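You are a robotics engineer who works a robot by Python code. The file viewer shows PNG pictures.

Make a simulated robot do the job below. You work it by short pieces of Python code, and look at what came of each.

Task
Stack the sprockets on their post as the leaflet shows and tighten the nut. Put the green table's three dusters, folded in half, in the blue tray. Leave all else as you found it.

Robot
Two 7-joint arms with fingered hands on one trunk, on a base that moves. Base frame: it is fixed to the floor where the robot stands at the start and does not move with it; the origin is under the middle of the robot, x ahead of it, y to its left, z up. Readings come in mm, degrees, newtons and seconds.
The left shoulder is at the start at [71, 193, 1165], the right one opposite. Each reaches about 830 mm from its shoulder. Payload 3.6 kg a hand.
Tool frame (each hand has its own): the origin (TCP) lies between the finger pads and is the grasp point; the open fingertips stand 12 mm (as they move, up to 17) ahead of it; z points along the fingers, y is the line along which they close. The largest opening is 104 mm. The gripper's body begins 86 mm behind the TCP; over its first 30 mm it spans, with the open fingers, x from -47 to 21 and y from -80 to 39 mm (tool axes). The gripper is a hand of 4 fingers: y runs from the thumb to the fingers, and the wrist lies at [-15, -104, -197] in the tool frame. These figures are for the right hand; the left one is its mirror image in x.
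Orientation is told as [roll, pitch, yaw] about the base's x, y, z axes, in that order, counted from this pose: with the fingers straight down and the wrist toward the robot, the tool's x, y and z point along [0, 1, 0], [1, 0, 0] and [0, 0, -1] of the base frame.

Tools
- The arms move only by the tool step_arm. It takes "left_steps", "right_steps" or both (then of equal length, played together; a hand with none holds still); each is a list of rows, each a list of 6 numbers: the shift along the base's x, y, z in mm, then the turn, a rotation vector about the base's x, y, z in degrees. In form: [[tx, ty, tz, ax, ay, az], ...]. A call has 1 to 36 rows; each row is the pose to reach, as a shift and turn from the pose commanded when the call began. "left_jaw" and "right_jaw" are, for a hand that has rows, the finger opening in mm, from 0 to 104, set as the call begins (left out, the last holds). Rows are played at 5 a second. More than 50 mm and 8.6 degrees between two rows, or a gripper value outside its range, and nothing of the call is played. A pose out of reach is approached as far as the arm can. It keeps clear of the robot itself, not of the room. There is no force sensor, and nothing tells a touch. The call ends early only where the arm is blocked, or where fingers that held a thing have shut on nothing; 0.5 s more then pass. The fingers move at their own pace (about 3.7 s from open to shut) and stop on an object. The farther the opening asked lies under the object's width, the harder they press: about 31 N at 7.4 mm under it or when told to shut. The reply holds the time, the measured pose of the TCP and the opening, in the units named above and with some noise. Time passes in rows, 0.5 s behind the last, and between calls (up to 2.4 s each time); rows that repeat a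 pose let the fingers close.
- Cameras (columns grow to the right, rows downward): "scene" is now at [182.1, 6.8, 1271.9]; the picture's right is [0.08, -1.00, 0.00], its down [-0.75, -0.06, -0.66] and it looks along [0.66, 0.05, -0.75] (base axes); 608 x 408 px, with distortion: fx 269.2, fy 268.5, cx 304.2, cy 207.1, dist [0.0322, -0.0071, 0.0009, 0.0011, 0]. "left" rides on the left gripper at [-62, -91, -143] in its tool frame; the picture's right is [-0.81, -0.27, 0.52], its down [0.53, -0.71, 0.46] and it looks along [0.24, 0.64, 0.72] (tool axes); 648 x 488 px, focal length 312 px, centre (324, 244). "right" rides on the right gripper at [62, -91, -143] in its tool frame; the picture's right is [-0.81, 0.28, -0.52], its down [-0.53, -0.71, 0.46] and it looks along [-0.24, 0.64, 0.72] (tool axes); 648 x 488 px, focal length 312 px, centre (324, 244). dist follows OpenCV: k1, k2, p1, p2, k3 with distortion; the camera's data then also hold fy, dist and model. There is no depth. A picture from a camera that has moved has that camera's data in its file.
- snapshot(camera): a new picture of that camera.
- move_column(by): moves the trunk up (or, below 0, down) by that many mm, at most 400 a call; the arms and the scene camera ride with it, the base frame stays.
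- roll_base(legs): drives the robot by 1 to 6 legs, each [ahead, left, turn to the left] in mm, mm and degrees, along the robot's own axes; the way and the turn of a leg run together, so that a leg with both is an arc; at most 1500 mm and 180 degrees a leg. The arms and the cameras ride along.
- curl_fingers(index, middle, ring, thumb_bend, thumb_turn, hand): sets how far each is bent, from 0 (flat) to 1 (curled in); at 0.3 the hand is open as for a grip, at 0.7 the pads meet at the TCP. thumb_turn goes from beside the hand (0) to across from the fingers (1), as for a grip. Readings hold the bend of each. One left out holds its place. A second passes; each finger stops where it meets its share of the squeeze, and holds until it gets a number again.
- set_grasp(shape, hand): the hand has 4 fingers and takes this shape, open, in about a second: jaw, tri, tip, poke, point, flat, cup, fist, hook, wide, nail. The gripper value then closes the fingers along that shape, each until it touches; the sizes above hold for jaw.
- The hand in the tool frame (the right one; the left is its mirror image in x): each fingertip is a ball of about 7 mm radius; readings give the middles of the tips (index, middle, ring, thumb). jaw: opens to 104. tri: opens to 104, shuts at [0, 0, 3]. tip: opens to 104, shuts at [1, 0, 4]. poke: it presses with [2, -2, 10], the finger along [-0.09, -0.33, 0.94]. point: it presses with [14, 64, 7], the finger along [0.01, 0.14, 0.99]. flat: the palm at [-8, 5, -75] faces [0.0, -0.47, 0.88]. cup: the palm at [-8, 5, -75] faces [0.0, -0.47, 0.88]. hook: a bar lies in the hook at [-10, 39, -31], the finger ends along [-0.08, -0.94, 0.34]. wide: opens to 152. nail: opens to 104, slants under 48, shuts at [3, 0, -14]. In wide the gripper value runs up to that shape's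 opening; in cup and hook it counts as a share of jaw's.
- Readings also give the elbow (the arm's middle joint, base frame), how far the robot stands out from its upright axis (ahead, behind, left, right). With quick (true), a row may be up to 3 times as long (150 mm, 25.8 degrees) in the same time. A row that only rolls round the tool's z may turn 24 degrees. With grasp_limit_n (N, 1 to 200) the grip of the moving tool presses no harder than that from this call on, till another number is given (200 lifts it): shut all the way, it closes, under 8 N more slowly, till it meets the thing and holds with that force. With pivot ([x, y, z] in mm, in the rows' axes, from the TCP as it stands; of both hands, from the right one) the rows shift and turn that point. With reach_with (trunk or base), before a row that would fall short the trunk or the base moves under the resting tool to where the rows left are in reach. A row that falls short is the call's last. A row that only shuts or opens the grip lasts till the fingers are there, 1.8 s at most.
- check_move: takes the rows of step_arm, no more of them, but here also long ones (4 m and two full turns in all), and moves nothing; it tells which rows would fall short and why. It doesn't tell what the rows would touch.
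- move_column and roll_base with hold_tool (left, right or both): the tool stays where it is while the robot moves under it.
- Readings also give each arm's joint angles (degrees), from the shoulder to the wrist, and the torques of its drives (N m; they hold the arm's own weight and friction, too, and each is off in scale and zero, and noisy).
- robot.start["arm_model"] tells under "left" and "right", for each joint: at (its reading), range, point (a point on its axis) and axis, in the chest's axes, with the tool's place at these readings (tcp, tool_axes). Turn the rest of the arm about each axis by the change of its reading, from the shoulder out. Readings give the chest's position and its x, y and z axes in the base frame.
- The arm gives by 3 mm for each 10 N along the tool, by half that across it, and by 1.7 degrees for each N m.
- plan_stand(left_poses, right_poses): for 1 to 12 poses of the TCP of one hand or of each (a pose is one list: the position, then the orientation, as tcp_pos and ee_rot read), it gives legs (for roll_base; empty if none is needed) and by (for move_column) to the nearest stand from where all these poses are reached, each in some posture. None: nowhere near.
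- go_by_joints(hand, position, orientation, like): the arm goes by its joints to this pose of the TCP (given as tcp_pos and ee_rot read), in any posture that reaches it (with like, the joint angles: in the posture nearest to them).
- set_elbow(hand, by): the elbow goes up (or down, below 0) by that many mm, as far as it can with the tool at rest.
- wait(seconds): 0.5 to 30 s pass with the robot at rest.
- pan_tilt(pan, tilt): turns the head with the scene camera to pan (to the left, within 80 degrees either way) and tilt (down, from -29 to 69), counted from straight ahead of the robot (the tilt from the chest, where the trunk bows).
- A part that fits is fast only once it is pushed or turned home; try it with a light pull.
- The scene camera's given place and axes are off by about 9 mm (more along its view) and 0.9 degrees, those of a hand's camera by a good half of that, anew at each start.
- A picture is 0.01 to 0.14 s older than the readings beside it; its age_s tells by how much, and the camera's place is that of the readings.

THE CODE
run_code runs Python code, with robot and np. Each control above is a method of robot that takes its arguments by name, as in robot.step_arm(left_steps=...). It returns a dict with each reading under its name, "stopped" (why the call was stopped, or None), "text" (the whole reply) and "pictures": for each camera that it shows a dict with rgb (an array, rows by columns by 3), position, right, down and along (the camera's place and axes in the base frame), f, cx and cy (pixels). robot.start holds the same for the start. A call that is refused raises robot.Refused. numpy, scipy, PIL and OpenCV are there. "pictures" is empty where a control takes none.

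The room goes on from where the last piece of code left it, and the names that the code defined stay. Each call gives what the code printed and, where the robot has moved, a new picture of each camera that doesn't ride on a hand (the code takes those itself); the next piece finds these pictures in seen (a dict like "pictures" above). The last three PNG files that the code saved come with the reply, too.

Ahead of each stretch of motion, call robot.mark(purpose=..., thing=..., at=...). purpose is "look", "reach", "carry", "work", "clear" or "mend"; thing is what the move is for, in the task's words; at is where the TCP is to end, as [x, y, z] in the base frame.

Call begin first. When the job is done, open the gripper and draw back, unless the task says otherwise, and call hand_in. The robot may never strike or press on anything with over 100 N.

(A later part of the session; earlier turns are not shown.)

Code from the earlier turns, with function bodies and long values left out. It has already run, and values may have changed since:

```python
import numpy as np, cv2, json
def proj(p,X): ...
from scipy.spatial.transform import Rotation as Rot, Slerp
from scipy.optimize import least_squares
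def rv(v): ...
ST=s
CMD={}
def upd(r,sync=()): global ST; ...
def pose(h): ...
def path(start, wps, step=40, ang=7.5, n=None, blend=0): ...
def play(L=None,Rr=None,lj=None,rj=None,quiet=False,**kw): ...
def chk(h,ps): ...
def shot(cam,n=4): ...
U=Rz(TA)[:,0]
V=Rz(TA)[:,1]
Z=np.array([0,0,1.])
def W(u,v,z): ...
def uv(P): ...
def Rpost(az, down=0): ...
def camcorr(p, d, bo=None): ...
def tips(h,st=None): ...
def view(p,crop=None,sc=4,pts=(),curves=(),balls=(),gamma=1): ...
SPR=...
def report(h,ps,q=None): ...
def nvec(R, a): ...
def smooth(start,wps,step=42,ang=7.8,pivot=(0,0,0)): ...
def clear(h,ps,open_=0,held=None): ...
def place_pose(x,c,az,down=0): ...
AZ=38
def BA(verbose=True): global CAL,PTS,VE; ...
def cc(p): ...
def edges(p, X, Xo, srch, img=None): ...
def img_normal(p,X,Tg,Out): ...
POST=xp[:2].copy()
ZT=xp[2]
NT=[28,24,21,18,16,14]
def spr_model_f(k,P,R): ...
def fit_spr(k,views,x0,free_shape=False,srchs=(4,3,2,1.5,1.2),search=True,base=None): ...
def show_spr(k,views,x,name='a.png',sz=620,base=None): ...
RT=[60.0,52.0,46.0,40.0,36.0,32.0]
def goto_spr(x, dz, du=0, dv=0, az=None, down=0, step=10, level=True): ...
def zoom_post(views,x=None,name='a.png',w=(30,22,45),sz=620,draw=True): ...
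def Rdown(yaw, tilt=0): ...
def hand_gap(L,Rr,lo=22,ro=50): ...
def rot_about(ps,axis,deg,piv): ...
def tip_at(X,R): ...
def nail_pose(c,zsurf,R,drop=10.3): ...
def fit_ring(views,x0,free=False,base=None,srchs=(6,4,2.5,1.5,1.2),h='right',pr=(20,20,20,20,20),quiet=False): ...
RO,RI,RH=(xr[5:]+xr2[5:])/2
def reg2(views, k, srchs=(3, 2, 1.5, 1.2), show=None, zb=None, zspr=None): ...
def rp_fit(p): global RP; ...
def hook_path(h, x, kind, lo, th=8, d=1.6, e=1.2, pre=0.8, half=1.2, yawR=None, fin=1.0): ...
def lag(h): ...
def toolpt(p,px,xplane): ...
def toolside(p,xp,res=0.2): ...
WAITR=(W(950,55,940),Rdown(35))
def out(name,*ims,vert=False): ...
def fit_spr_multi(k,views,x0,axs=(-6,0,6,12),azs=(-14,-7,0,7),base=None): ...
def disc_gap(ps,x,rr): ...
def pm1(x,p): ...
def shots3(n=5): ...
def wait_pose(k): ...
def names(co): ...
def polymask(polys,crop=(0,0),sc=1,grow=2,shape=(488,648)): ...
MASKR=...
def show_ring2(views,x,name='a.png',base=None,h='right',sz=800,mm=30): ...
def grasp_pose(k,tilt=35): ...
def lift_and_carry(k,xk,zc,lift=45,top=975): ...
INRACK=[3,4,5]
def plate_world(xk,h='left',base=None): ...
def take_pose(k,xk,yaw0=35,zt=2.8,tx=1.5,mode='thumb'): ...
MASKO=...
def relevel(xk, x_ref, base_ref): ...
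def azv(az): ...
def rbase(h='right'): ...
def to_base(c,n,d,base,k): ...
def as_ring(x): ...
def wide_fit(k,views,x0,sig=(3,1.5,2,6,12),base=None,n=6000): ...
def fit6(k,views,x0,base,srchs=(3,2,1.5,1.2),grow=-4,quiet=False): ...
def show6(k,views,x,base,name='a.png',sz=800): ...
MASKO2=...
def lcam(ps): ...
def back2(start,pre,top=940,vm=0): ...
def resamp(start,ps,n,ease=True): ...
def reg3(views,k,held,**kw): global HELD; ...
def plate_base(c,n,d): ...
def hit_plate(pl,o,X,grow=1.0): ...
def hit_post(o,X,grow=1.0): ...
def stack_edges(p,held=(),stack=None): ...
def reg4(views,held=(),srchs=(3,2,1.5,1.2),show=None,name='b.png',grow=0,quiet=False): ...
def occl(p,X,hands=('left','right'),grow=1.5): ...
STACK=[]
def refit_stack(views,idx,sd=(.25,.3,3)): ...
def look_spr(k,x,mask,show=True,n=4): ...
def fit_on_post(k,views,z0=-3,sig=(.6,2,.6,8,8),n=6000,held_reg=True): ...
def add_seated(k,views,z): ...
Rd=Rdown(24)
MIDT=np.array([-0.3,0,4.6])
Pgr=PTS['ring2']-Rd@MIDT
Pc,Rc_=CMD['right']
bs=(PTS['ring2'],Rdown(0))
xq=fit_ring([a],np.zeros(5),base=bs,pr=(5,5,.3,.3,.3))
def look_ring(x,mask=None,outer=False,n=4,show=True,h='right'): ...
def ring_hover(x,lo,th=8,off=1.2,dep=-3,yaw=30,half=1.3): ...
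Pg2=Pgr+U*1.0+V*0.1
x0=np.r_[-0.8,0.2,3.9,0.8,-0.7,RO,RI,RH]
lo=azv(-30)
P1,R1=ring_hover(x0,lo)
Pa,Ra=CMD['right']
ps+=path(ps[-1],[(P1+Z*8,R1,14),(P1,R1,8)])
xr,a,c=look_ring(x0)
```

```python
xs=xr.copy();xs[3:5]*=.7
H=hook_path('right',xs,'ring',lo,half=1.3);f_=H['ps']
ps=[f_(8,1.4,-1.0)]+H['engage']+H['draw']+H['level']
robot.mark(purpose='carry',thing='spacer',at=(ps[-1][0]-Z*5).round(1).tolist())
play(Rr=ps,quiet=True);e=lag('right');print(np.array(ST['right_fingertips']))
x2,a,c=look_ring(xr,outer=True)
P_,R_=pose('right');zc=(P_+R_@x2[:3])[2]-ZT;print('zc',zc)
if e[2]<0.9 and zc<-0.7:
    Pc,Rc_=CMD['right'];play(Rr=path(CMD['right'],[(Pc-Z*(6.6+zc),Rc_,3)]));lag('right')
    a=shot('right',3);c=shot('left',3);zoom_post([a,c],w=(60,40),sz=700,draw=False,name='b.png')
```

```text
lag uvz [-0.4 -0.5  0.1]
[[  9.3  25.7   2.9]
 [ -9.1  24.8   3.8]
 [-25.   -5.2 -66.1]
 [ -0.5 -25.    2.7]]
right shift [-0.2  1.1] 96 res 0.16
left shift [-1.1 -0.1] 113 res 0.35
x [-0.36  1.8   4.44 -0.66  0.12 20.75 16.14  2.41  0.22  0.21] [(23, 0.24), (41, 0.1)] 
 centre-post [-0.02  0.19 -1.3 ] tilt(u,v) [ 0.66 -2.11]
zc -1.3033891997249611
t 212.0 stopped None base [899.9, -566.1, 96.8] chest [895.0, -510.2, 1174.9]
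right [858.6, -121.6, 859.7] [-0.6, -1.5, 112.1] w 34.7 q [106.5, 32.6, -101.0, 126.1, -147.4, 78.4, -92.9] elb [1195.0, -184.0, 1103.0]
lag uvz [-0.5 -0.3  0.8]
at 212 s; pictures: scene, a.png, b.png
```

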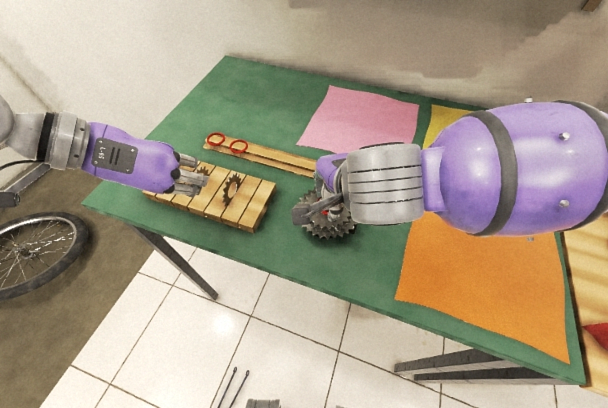

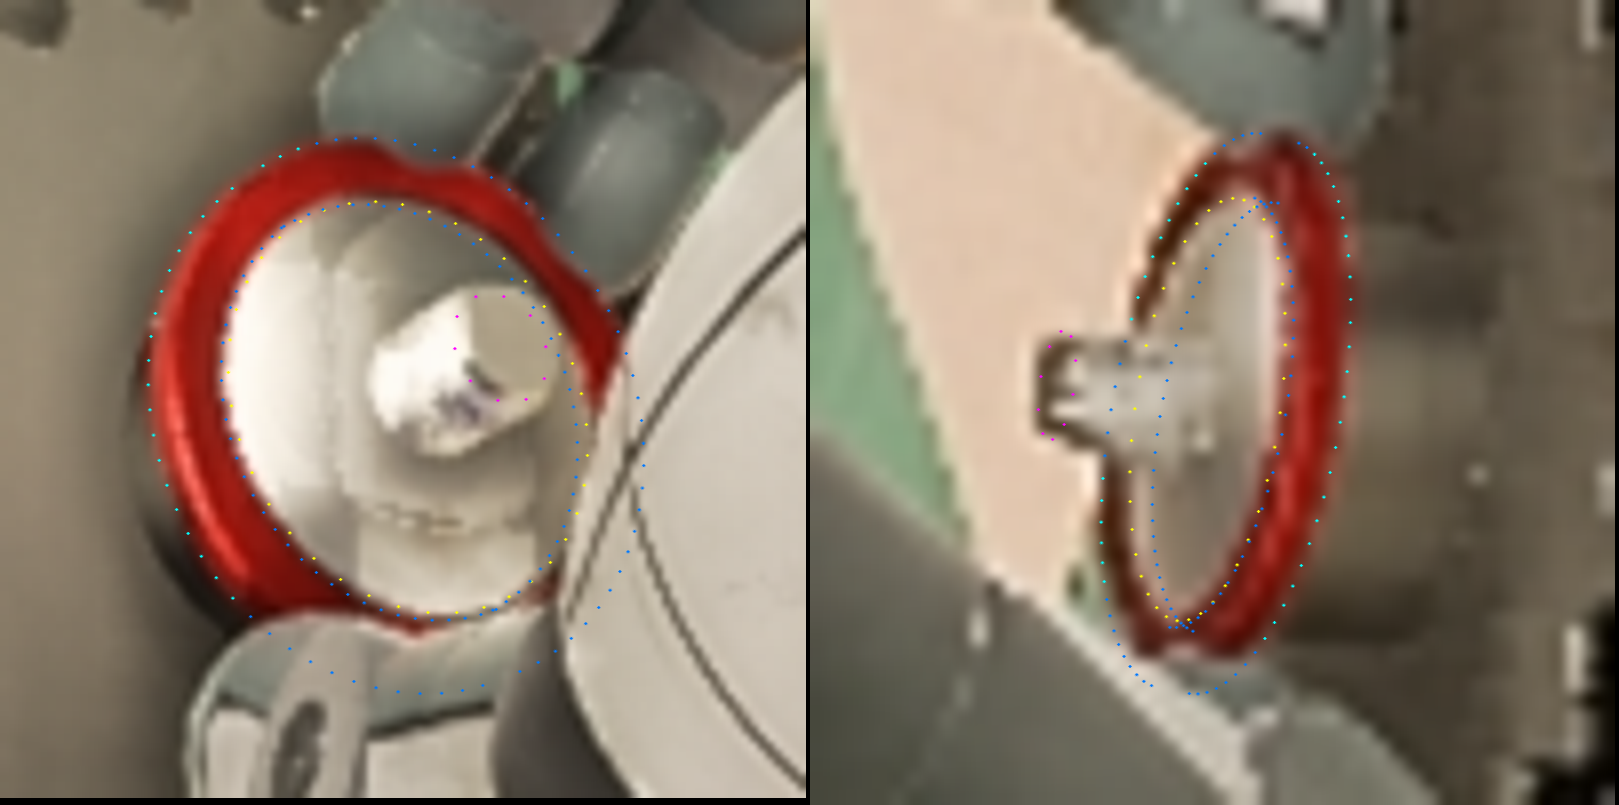

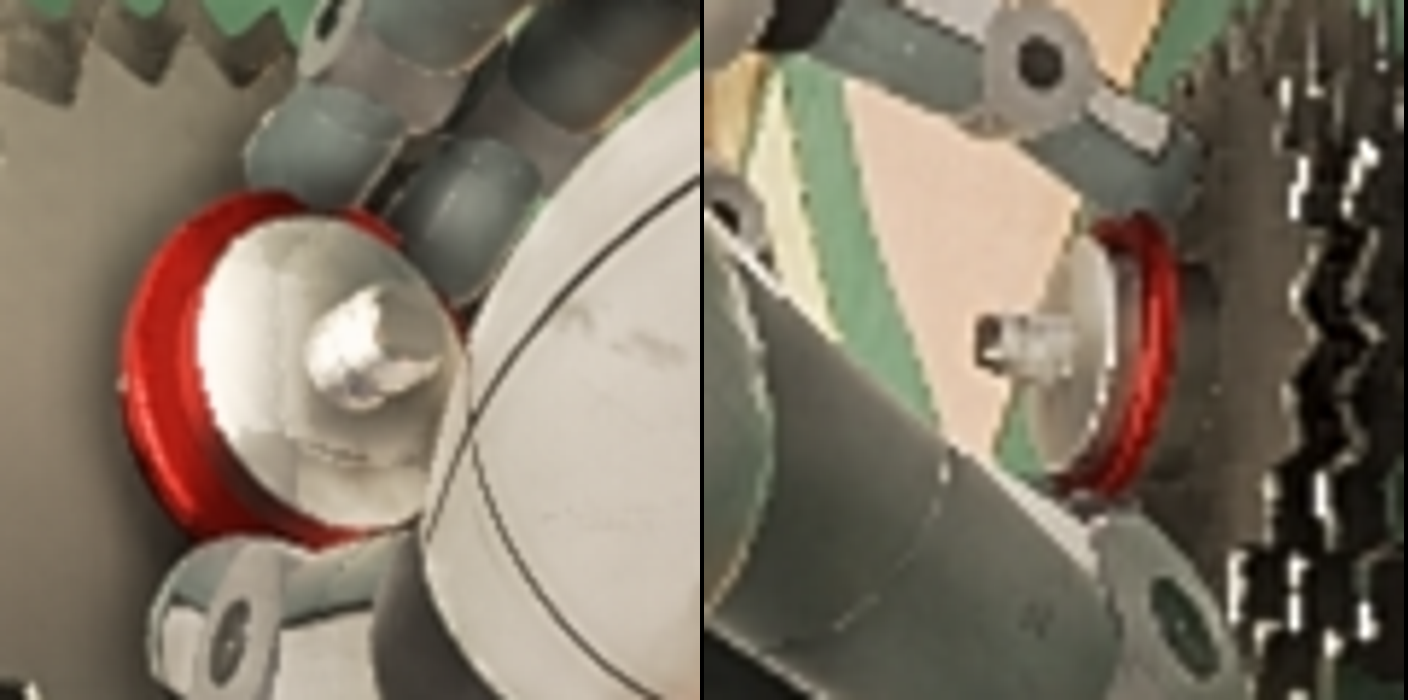

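```python
def release_ring(jaw=46):
    robot.mark(purpose='clear',thing='spacer',at=WAITR[0].round(1).tolist())
    play(Rr=[CMD['right']],rj=jaw,quiet=True)
    Pc,Rc_=CMD['right']
    ps=smooth(CMD['right'],[(Pc+Z*32,Rc_),(W(895,20,925),Rdown(32)),WAITR],step=36)
    play(Rr=ps,rj=104)
def check_ring(z):
    a,b,c=shots3(4);STACK.append((-1,W(*POST,ZT+z),Z,V));reg4([a,b,c])
    bs=(W(*POST,ZT+z),Rdown(0));xq=fit_ringO([a,b,c],np.zeros(5),base=bs,srchs=(3,2,1.5));show_ring2([a,b,c],xq,'a.png',base=bs,sz=600)
    STACK[-1]=(-1,bs[0]+bs[1]@xq[:3]*[1,1,0],Z,V);return a,b,c
release_ring()
a,b,c=check_ring(-13.7)
print(SPR[3:])
Pg,Rg,ct=grasp_pose(3)
for p in (a,b,c): p['ve']=np.zeros(6)
xs4=fit_spr(3,[c,b],np.r_[ct,0,0,0,RT[3],8.54,16.19],base=(Pg,Rg));show_spr(3,[c,b],xs4,'b.png',base=(Pg,Rg));print(uv(Pg+Rg@xs4[:3]))
```

```text
t 214.6 stopped None base [899.9, -566.1, 96.8] chest [895.1, -510.2, 1174.9]
right [948.6, -78.1, 940.0] [0.2, 0.0, 117.2] w 103.0 q [116.4, 53.2, -93.6, 128.0, -126.4, 66.6, -117.6] elb [1290.0, -234.0, 1156.0]
right shift [-1.1  0.8] 335 res 0.30
scene shift [-0.5  0.3] 338 res 0.20
left shift [-0.7 -0.2] 207 res 0.29
x [-0.19  0.41 -0.07 -0.57 -0.7  20.75 16.14  2.41  0.12  0.22  0.12] [(53, 0.08), (49, 0.09), (51, 0.16)] 
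 centre-post [  0.19   0.41 -13.63] tilt(u,v) [-0.7  -0.57]
[{'u': 535.6999999999999, 'v': -17.700000000000003, 'z': 843.5, 'R': 40, 'rc': 24}, {'u': 680.4, 'v': -17.700000000000003, 'z': 839.0, 'R': 35.5, 'rc': 22}, {'u': 608.1, 'v': -17.700000000000003, 'z': 834.5, 'R': 31, 'rc': 21}]
x [13.13 -0.   67.12  0.    0.    0.   40.    8.54 16.19] [(0, None), (0, None)] 
 centre-post [-331.01   14.97  -42.82] tilt(u,v) deg [-57.3   0. ]
[535.7  15.5 818.4]
at 215 s; pictures: scene, a.png, b.png
```

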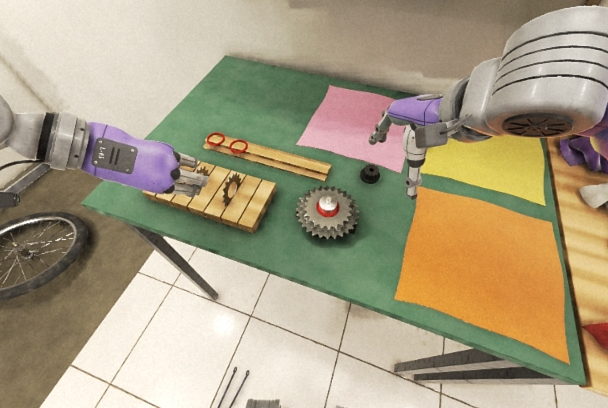

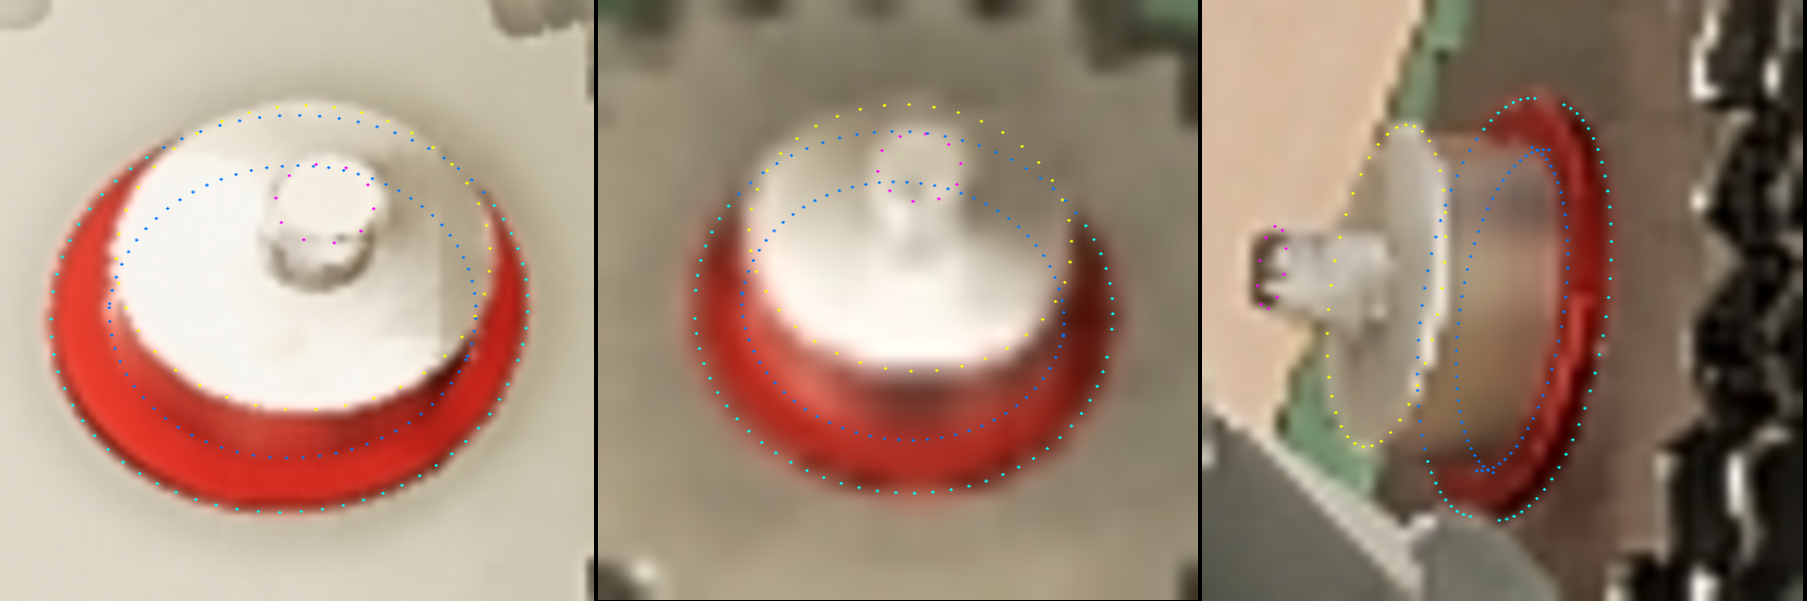

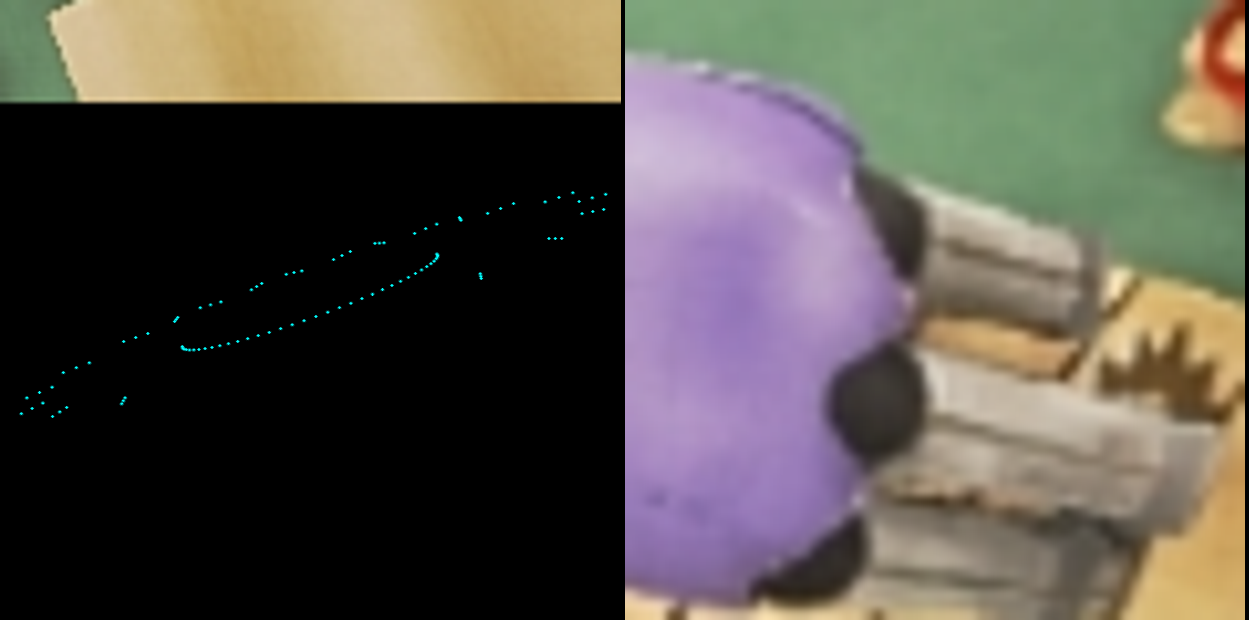

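```python
SPR[3].update(v=-18.3,z=844.0,rc=24.5)
pre=wait_pose(3);Pg,Rg,ct=grasp_pose(3)
L_=smooth(CMD['left'],[(W(585,-66,917),Rg),pre],step=36);clear('left',L_,20);report('left',L_+[(Pg,Rg)])
robot.mark(purpose='reach',thing='sprocket 4',at=Pg.round(1).tolist())
play(L=L_)
upd(robot.set_grasp(shape='tip',hand='right'));print(np.array(ST['right_fingertips']),ST['right_gripper_width'])
c=shot('left',4);b=shot('scene',3);a=shot('right',3)
xs4=fit_spr(3,[c],np.r_[ct,0,0,0,RT[3],8.54,16.19],base=(Pg,Rg));show_spr(3,[c,b],xs4,'b.png',base=(Pg,Rg));print(uv(Pg+Rg@xs4[:3]))
out('a.png',view(cc(a),None,2))
```

```text
clear hand-rack 31 hand-table 94 hand-post 221 | disc-rack 999 disc-post 999
n 5 worst 0.0 margin 27 q [  69.   77.  -55.   94.  127.  -54. -123.] maxdq 8.0 elb [ 459. -416. 1104.] min elb z 1104.0
t 215.7 stopped None base [899.9, -566.1, 96.8] chest [894.8, -510.1, 1174.9]
left [521.5, -137.4, 908.1] [35.1, -0.2, -8.1] w 17.9 q [68.2, 84.9, -52.3, 101.1, 131.2, -54.2, -121.9] elb [390.0, -506.0, 1138.0]
[[  0.1  54.4   4.1]
 [ -8.8  -3.  -46.7]
 [-25.2  -7.7 -53.9]
 [  0.3 -59.5   1.9]] 99.8
x [ 0.65 -0.78 22.91 -2.21 -1.13 -2.82 40.    8.54 16.19] [(61, 0.2)] 
 centre-post [-331.79  -21.5   -12.85] tilt(u,v) deg [-57.24   0.35]
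[534.9 -20.9 848.4]
at 217 s; pictures: scene, b.png, a.png
```

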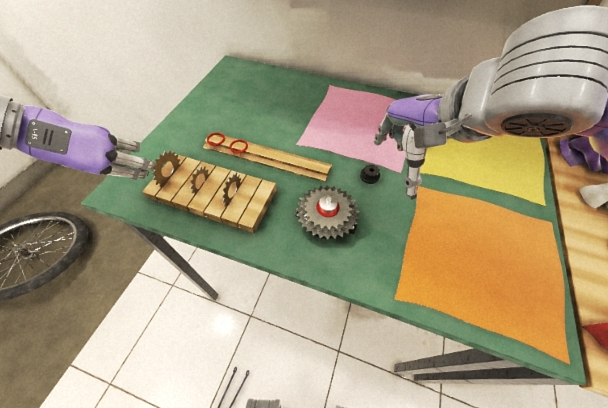

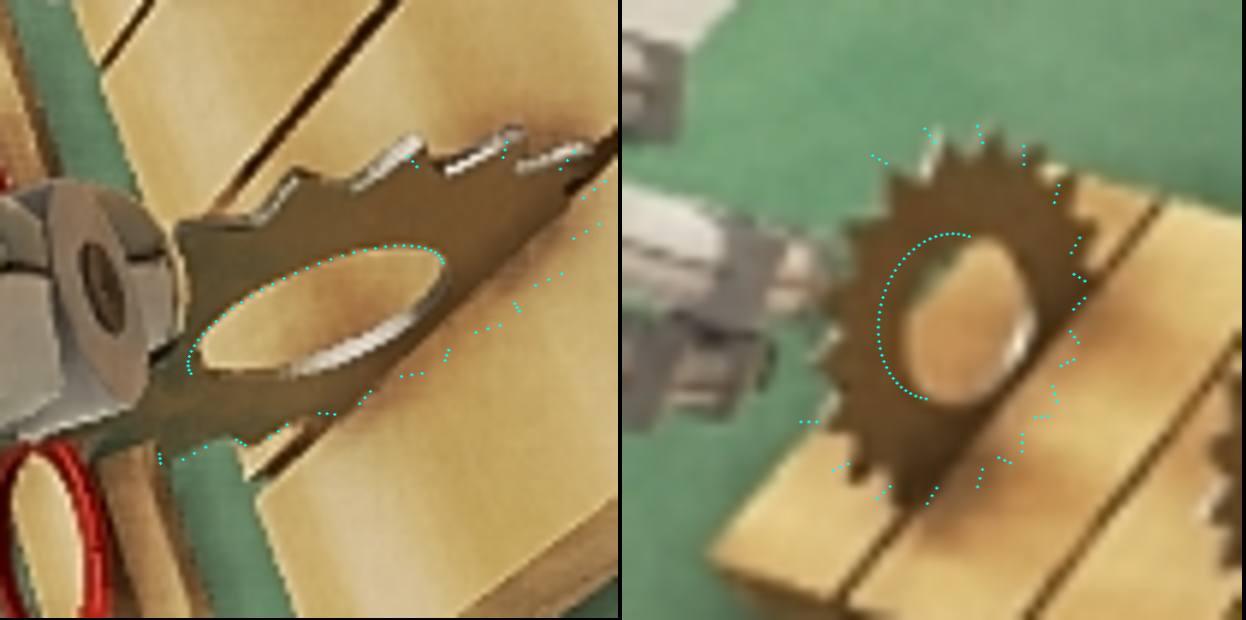

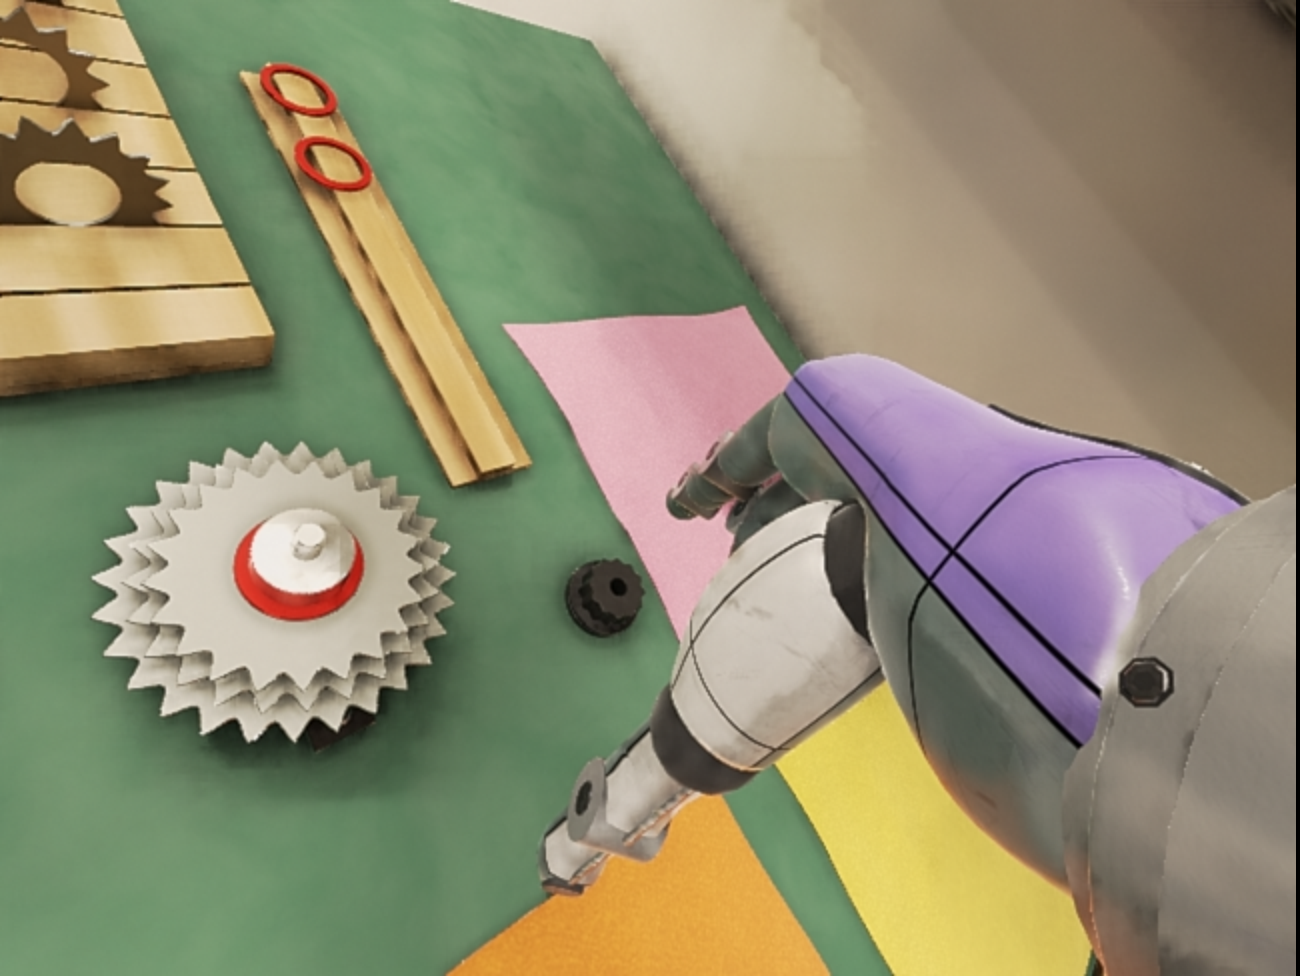

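```python
b['noocc']=True
xw=wide_fit(3,[c,b],np.r_[ct,0,0,0,RT[3],8.54,16.19],sig=(1.5,1,1.5,1,1),base=(Pg,Rg),n=1500)
xs4=fit6(3,[c,b],xw,(Pg,Rg),srchs=(2,1.5,1.2));show6(3,[c,b],xs4,(Pg,Rg),sz=700);print(uv(Pg+Rg@xs4[:3]))
```

```text
-26.63 [ 1.1  1.4 27.4 -2.2 -2.5 21.4]
-26.63 [ 1.1  1.4 27.4 -2.2 -2.5 21.4]
-26.63 [ 1.1  1.4 27.4 -2.2 -2.5  1.4]
x [ 0.82  0.76 27.59 -0.34  0.64 20.04] [(74, 0.19), (78, 0.17)] sd [0.06 0.05 0.1  0.13 0.14 0.14] 
 centre-post [-330.25  -18.67  -16.58] tilt(u,v) deg [-57.29   0.72]
[536.5 -18.1 844.6]
at 217 s; pictures: a.png
```

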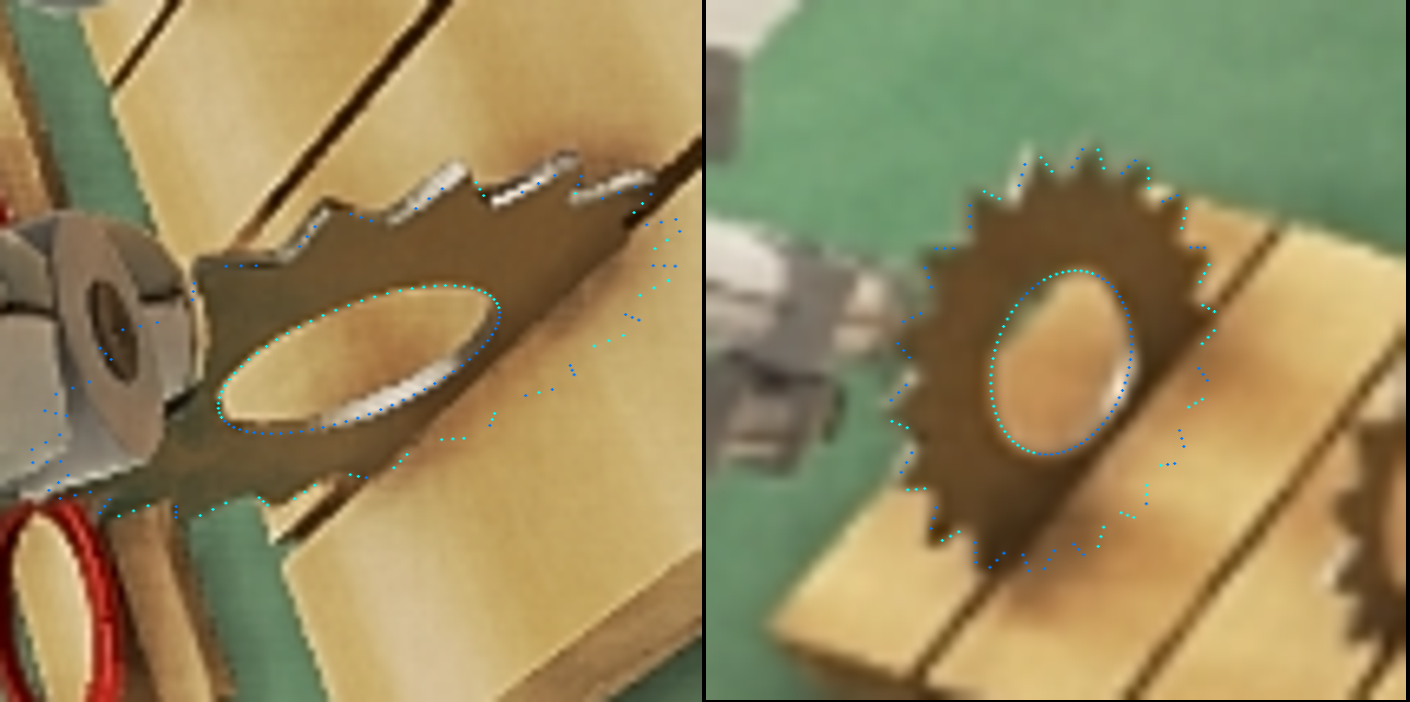

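```python
SPR[3].update(u=536.3,v=-18.1,z=844.5)
def pick_spr(k,N=15):
    Pg,Rg,ct=grasp_pose(k);INRACK[:]=[j for j in range(k+1,6)]
    ps=path(CMD['left'],[(Pg-Rg[:,2]*18,Rg,18),(Pg,Rg,10)])
    if INRACK: clear('left',ps,20)
    robot.mark(purpose='reach',thing='sprocket %d'%(k+1),at=Pg.round(1).tolist())
    play(L=ps,quiet=True)
    play(L=[CMD['left']]*2,lj=0,grasp_limit_n=N,quiet=True)
    lag('left');print(np.array(ST['left_fingertips']).tolist(),ST['left_gripper_width']);return ct
ct=pick_spr(3)
xk=np.r_[ct+[0.8,0,-0.6],-2.5,0,0,RT[3],8.54,16.19]
p1,p2=lift_and_carry(3,xk,ZT+24)
clear('left',p2,0,(xk,40));report('left',p1+p2);hand_gap(p2,[CMD['right']],0,104)
b=shot('scene',2);c=shot('left',2)
x_=fit6(3,[c,b],np.r_[ct,0,0,0,RT[3],8.54,16.19],pose('left'));show6(3,[c,b],x_,pose('left'),sz=600)
```

```text
clear hand-rack 35 hand-table 53 hand-post 278 | disc-rack 999 disc-post 999
lag uvz [ 0.1 -0.2  0.1]
[[-8.4, 3.8, 3.2], [5.7, 4.2, 3.6], [25.2, -6.9, -61.4], [-1.2, -7.0, 3.3]] 0.0
clear hand-rack 43 hand-table 43 hand-post 12 | disc-rack 73 disc-post 36
n 19 worst 0.0 margin 9 q [  66.   56.  -76.  133.   19.  -38. -143.] maxdq 10.0 elb [ 500. -352. 1013.] min elb z 1013.0
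hand gap 95
x [-0.02 -0.95 28.21 -1.68 -1.14 -0.14] [(54, 0.22), (62, 0.32)] sd [0.06 0.07 0.13 0.19 0.16 0.11] 
 centre-post [-331.22  -18.94  -16.91] tilt(u,v) deg [-57.26   0.03]
at 220 s; pictures: scene, a.png
```

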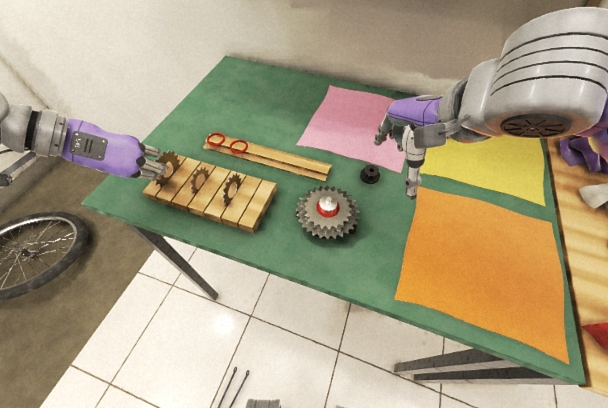

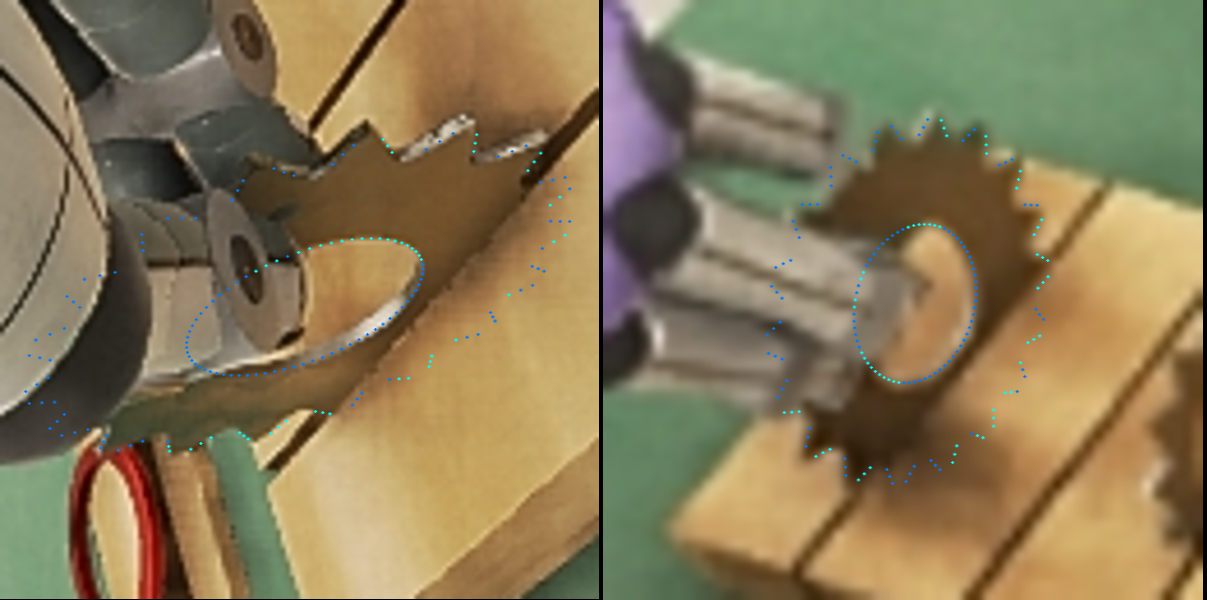

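```python
xk=np.r_[0.3,0,28.2,-2.0,0,0,RT[3],8.54,16.19]
p1,p2=lift_and_carry(3,xk,ZT+24,lift=42,top=965)
clear('left',p2,0,(xk,40));report('left',p1+p2)
robot.mark(purpose='carry',thing='sprocket 4',at=p2[-1][0].round(1).tolist())
play(L=p1+p2,Rr=[CMD['right']],rj=86)
print(np.array(ST['left_fingertips']).tolist(),np.array(ST['right_fingertips']).tolist());lag('left')
a,b,c=shots3(3)
xw=wide_fit(3,[a,c],xk,sig=(2,1.5,1.5,4,6),n=2500)
reg4([a,b,c],[(3,)+plate_world(xw)])
xs4=fit6(3,[a,b,c],xw,pose('left'),srchs=(2,1.5,1.2));show6(3,[a,b,c],xs4,pose('left'),sz=640)
```

```text
clear hand-rack 44 hand-table 44 hand-post 13 | disc-rack 65 disc-post 36
n 19 worst 0.0 margin 9 q [  66.   56.  -76.  133.   20.  -38. -143.] maxdq 9.0 elb [ 500. -351. 1014.] min elb z 1014.0
t 223.9 stopped None base [899.9, -566.1, 96.8] chest [895.0, -510.3, 1174.8]
left [837.4, -139.8, 883.8] [-178.5, 87.9, 45.6] w 0.0 q [64.8, 55.8, -74.2, 133.6, 19.9, -38.5, -143.9] elb [447.0, -420.0, 1010.0]
right [948.2, -78.1, 940.1] [0.1, 0.0, 117.1] w 87.4 q [116.4, 53.1, -93.6, 128.0, -126.4, 66.7, -117.5] elb [1290.0, -234.0, 1156.0]
[[-8.8, 6.3, 4.0], [7.0, 3.4, 4.0], [24.8, -3.8, -65.6], [-2.0, -7.1, 3.2]] [[-0.5, 49.0, 4.0], [-8.4, -4.0, -46.8], [-24.2, -7.6, -56.8], [0.1, -50.9, 2.5]]
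lag uvz [-0.4 -0.4 -0.4]
-25.82 [ 1.2 -1.9 27.9  5.7 -7.5  1.8]
-25.82 [ 1.2 -1.9 27.9  5.7 -7.5  1.8]
-25.82 [ 1.3 -2.  28.1  4.3 -7.7 21.3]
right shift [-0.7  0.4] 104 res 0.21
scene shift [-0.2  0.4] 97 res 0.24
left shift [ 1.6 -1. ] 83 res 0.26
x [ 2.46 -2.3  27.99  4.9  -7.99  1.29] [(95, 0.16), (89, 0.18), (65, 0.28)] sd [0.03 0.04 0.02 0.09 0.1  0.04] 
 centre-post [ 1.07 -1.96 25.91] tilt(u,v) deg [-10.5   -0.62]
at 224 s; pictures: scene, a.png
```

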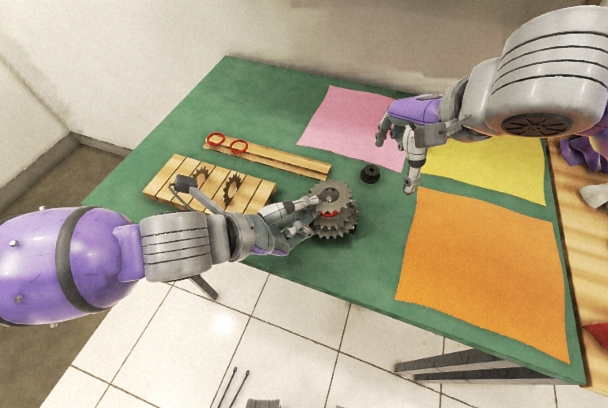

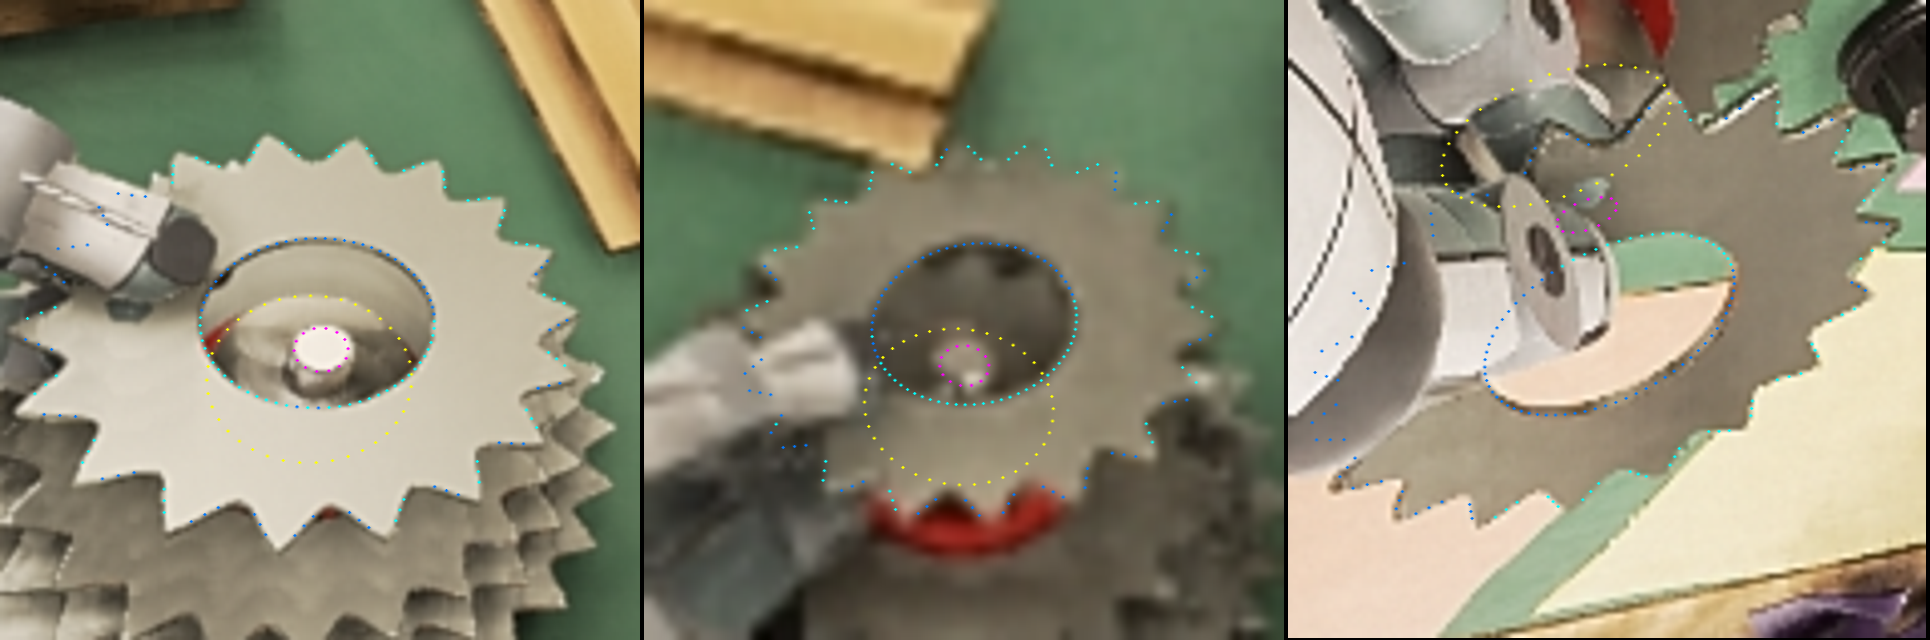

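```python
def take_pose2(k,pl,yaw0=33,zt=3.9,y0=-0.7):
    c,n,d=pl;du=uv(d);az=np.degrees(np.arctan2(du[0],du[1]));pt=360/NT[k]
    y=180-az-pt/2;y=y+pt*np.round((yaw0-y)/pt)
    ax=np.cross(Z,n);s_=np.linalg.norm(ax);Rt_=rv(ax/max(s_,1e-9)*np.degrees(np.arcsin(s_)))
    R=Rt_@Rdown(y);print('yaw',round(y,1));return c-R@np.array([-0.2,y0,zt]),R
c['ve']=np.zeros(6);xs4=fit6(3,[a,b,c],xs4,pose('left'),srchs=(2,1.5,1.2))
tgL=goto_spr(xs4,24);L_=smooth(CMD['left'],[tgL],pivot=xs4[:3],ang=4)
pl=plate_world(xs4,base=place_pose(xs4,W(*POST,ZT+24),AZ));Pt,Rt_=take_pose2(3,pl)
ps=smooth(CMD['right'],[(W(900,22,932),Rt_),(Pt+Z*28,Rt_)],step=36);ps+=path(ps[-1],[(Pt+Z*8,Rt_,20),(Pt,Rt_,8)])
hand_gap(L_,ps,0,86);report('right',ps);report('left',L_);clear('left',L_,0)
robot.mark(purpose='reach',thing='sprocket 4',at=Pt.round(1).tolist())
play(L=L_,Rr=ps)
print(np.array(ST['left_fingertips']).tolist())
a=shot('right',2);c=shot('left',2);a['mask']=MASKO2
x4=fit6(3,[a,c],xs4,pose('left'));show6(3,[a,c],x4,pose('left'),sz=900)
cw,nw,dw=plate_world(x4);T_=tips('right');print('tip heights',((T_-cw)@nw).round(1),'radial',np.linalg.norm(np.cross(T_-cw,nw),axis=1).round(1))
Pt2,Rt2=take_pose2(3,(cw,nw,dw));Pm,Rm=pose('right');print(uv(Pt2-Pm),np.degrees(Rot.from_matrix(Rt2@Rm.T).as_rotvec()))
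```

```text
x [ 2.41 -2.1  27.97  5.06 -8.05  1.31] [(93, 0.16), (88, 0.17), (44, 0.85)] sd [0.04 0.05 0.02 0.11 0.12 0.05] 
 centre-post [ 1.03 -1.95 25.71] tilt(u,v) deg [-10.65  -0.72]
yaw 30.7
hand gap 11
n 5 worst 0.0 margin 15 q [ 110.   33.  -98.  127. -140.   79.  -96.] maxdq 7.0 elb [1212.  -13. 1120.] min elb z 1120.0
n 3 worst 0.0 margin 8 q [  70.   53.  -76.  136.   21.  -53. -148.] maxdq 5.0 elb [ 506. -331. 1012.] min elb z 1011.0
clear hand-rack 46 hand-table 45 hand-post 13 | disc-rack 999 disc-post 999
t 225.4 stopped None base [899.9, -566.1, 96.8] chest [894.9, -510.1, 1174.6]
left [836.3, -137.4, 886.5] [-56.0, 80.7, 167.8] w 0.0 q [70.3, 52.9, -76.3, 136.4, 21.7, -53.0, -147.6] elb [454.0, -398.0, 1013.0]
right [857.9, -119.8, 889.0] [0.1, 0.1, 112.7] w 87.4 q [110.1, 33.4, -97.9, 126.8, -139.9, 78.5, -95.6] elb [1198.0, -181.0, 1121.0]
[[-8.8, 6.3, 4.0], [7.0, 3.4, 4.0], [24.8, -3.8, -65.6], [-1.3, -7.2, 4.1]]
x [ 2.77 -2.01 28.28  6.08 -6.23 -1.59] [(41, 0.29), (54, 0.24)] sd [0.06 0.08 0.1  0.13 0.15 0.11] 
 centre-post [ 0.33  0.27 24.34] tilt(u,v) deg [ 0.62 -1.6 ]
tip heights [-2.1 50.3 60.3  2.5] radial [49.3  8.3 24.5 50.5]
yaw 33.3
[0.3 0.4 0.5] [1.8 0.3 2.6]
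at 225 s; pictures: scene, a.png
```

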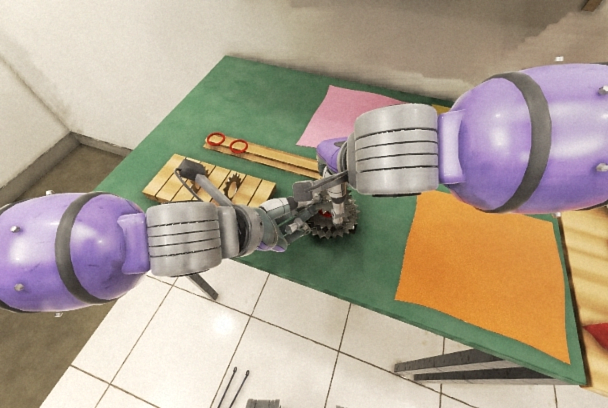

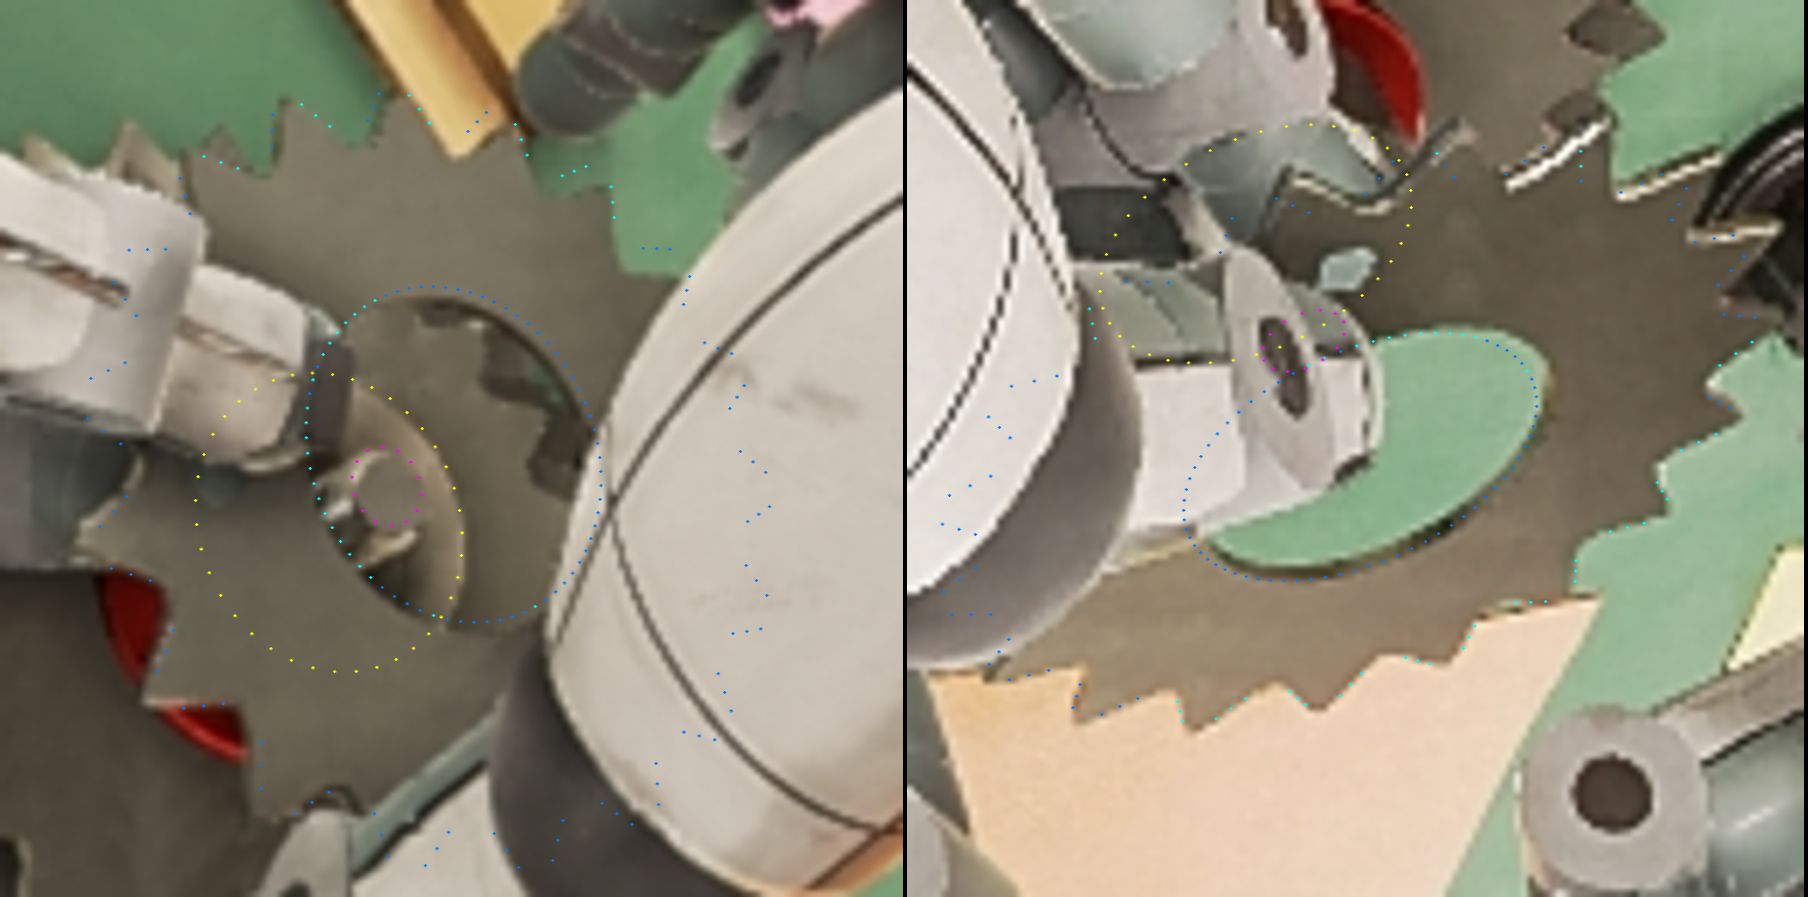

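```python
def fit6f(k,views,x0,base,sds,srchs=(3,2,1.5,1.2),grow=-4,quiet=False):
    P,R=base;f=spr_model_f(k,P,R);sh=np.r_[RT[k],8.54,16.19];v0=[cc(p) for p in views];nv=len(v0)
    y=np.r_[np.array(x0,float)[:6],np.zeros(3*nv)];y0=y.copy();sg=np.r_[np.full(6,10.),np.repeat(sds,3)]
    cam=lambda y,j:camcorr(v0[j],np.r_[y[6+3*j:9+3*j],0,0,0,0])
    for sr in srchs:
        D=[]
        for j in range(nv):
            p=cam(y,j);X,Tg,O,use=f(np.r_[y[:6],sh],p);n=img_normal(p,X,Tg,O);e,ok,g=edges(p,X,n,sr);ok&=use&~occl(p,X,grow=grow)
            D.append((e,n,ok,np.minimum(1,g/20)))
        def rr(y): return [((proj(cam(y,j),f(np.r_[y[:6],sh],v0[j])[0])-e)*n).sum(1) for j,(e,n,ok,w) in enumerate(D)]
        def res(y):
            r=np.concatenate([(a_*d[3])[d[2]]/.25 for a_,d in zip(rr(y),D)]);s2=max(1,sr)**2
            return np.r_[np.sign(r)*np.sqrt(s2*np.log1p(r*r/s2)),(y-y0)/sg*2]
        o=least_squares(res,y);y=o.x
    x=np.r_[y[:6],sh];info=[]
    for j,(pp,r,d) in enumerate(zip(views,rr(y),D)):
        pp['sok']=d[2];info.append((int(d[2].sum()),round(float(np.median(np.abs(r[d[2]]))),2)));pp['ve']=pp.get('ve',np.zeros(6))+np.r_[y[6+3*j:9+3*j],0,0,0]
    c=P+R@x[:3];n=nvec(R,x[3:5])
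    if not quiet:
        with np.printoptions(precision=2): print('x',y,info,'\n centre-post',uv(c)-np.r_[POST,ZT],'tilt(u,v) deg',np.degrees(uv(n)[:2]))
    return x
def gap_report(k,x):
    cw,nw,dw=plate_world(x);T_=tips('right')[[0,3]];q=T_-cw;an=np.degrees(np.arctan2(q@np.cross(-nw,dw),q@dw));pt=360/NT[k]
    print('tip heights',(q@nw).round(1),'radial',np.linalg.norm(np.cross(q,nw),axis=1).round(1),'off gap deg',(an%pt-pt/2).round(1));return cw,nw,dw
a=shot('right',3);c=shot('left',3);a['mask']=MASKO2
xw=wide_fit(3,[a],x4,sig=(1,1,1,2,2),n=1500)
x4=fit6f(3,[a,c],np.r_[(xw[:3]+x4[:3])/2,x4[3:5],xw[5]],pose('left'),[.02,1.2]);show6(3,[a,c],x4,pose('left'),sz=900)
pl=gap_report(3,x4);Pt2,Rt2=take_pose2(3,pl);Pm,Rm=pose('right');print(uv(Pt2-Pm),np.degrees(Rot.from_matrix(Rt2@Rm.T).as_rotvec()))
```

```text
-8.92 [ 3.1  0.3 29.3  5.8 -6.4 20.9]
-8.92 [ 3.2  0.  29.1  5.6 -6.4  0.9]
-8.92 [ 3.2  0.1 29.2  5.7 -6.3  0.9]
x [ 3.64 -1.54 28.14  4.83 -7.67 21.34  0.   -0.    0.   -2.5   0.34  0.22] [(56, 0.21), (62, 0.09)] 
 centre-post [ 0.84 -0.37 23.77] tilt(u,v) deg [0.26 0.26]
tip heights [0.  1.5] radial [50.2 49.8] off gap deg [-0.6  0.9]
yaw 30.5
[ 0.8 -0.  -0.1] [-0.1  0.2 -0.2]
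at 225 s; pictures: a.png
```

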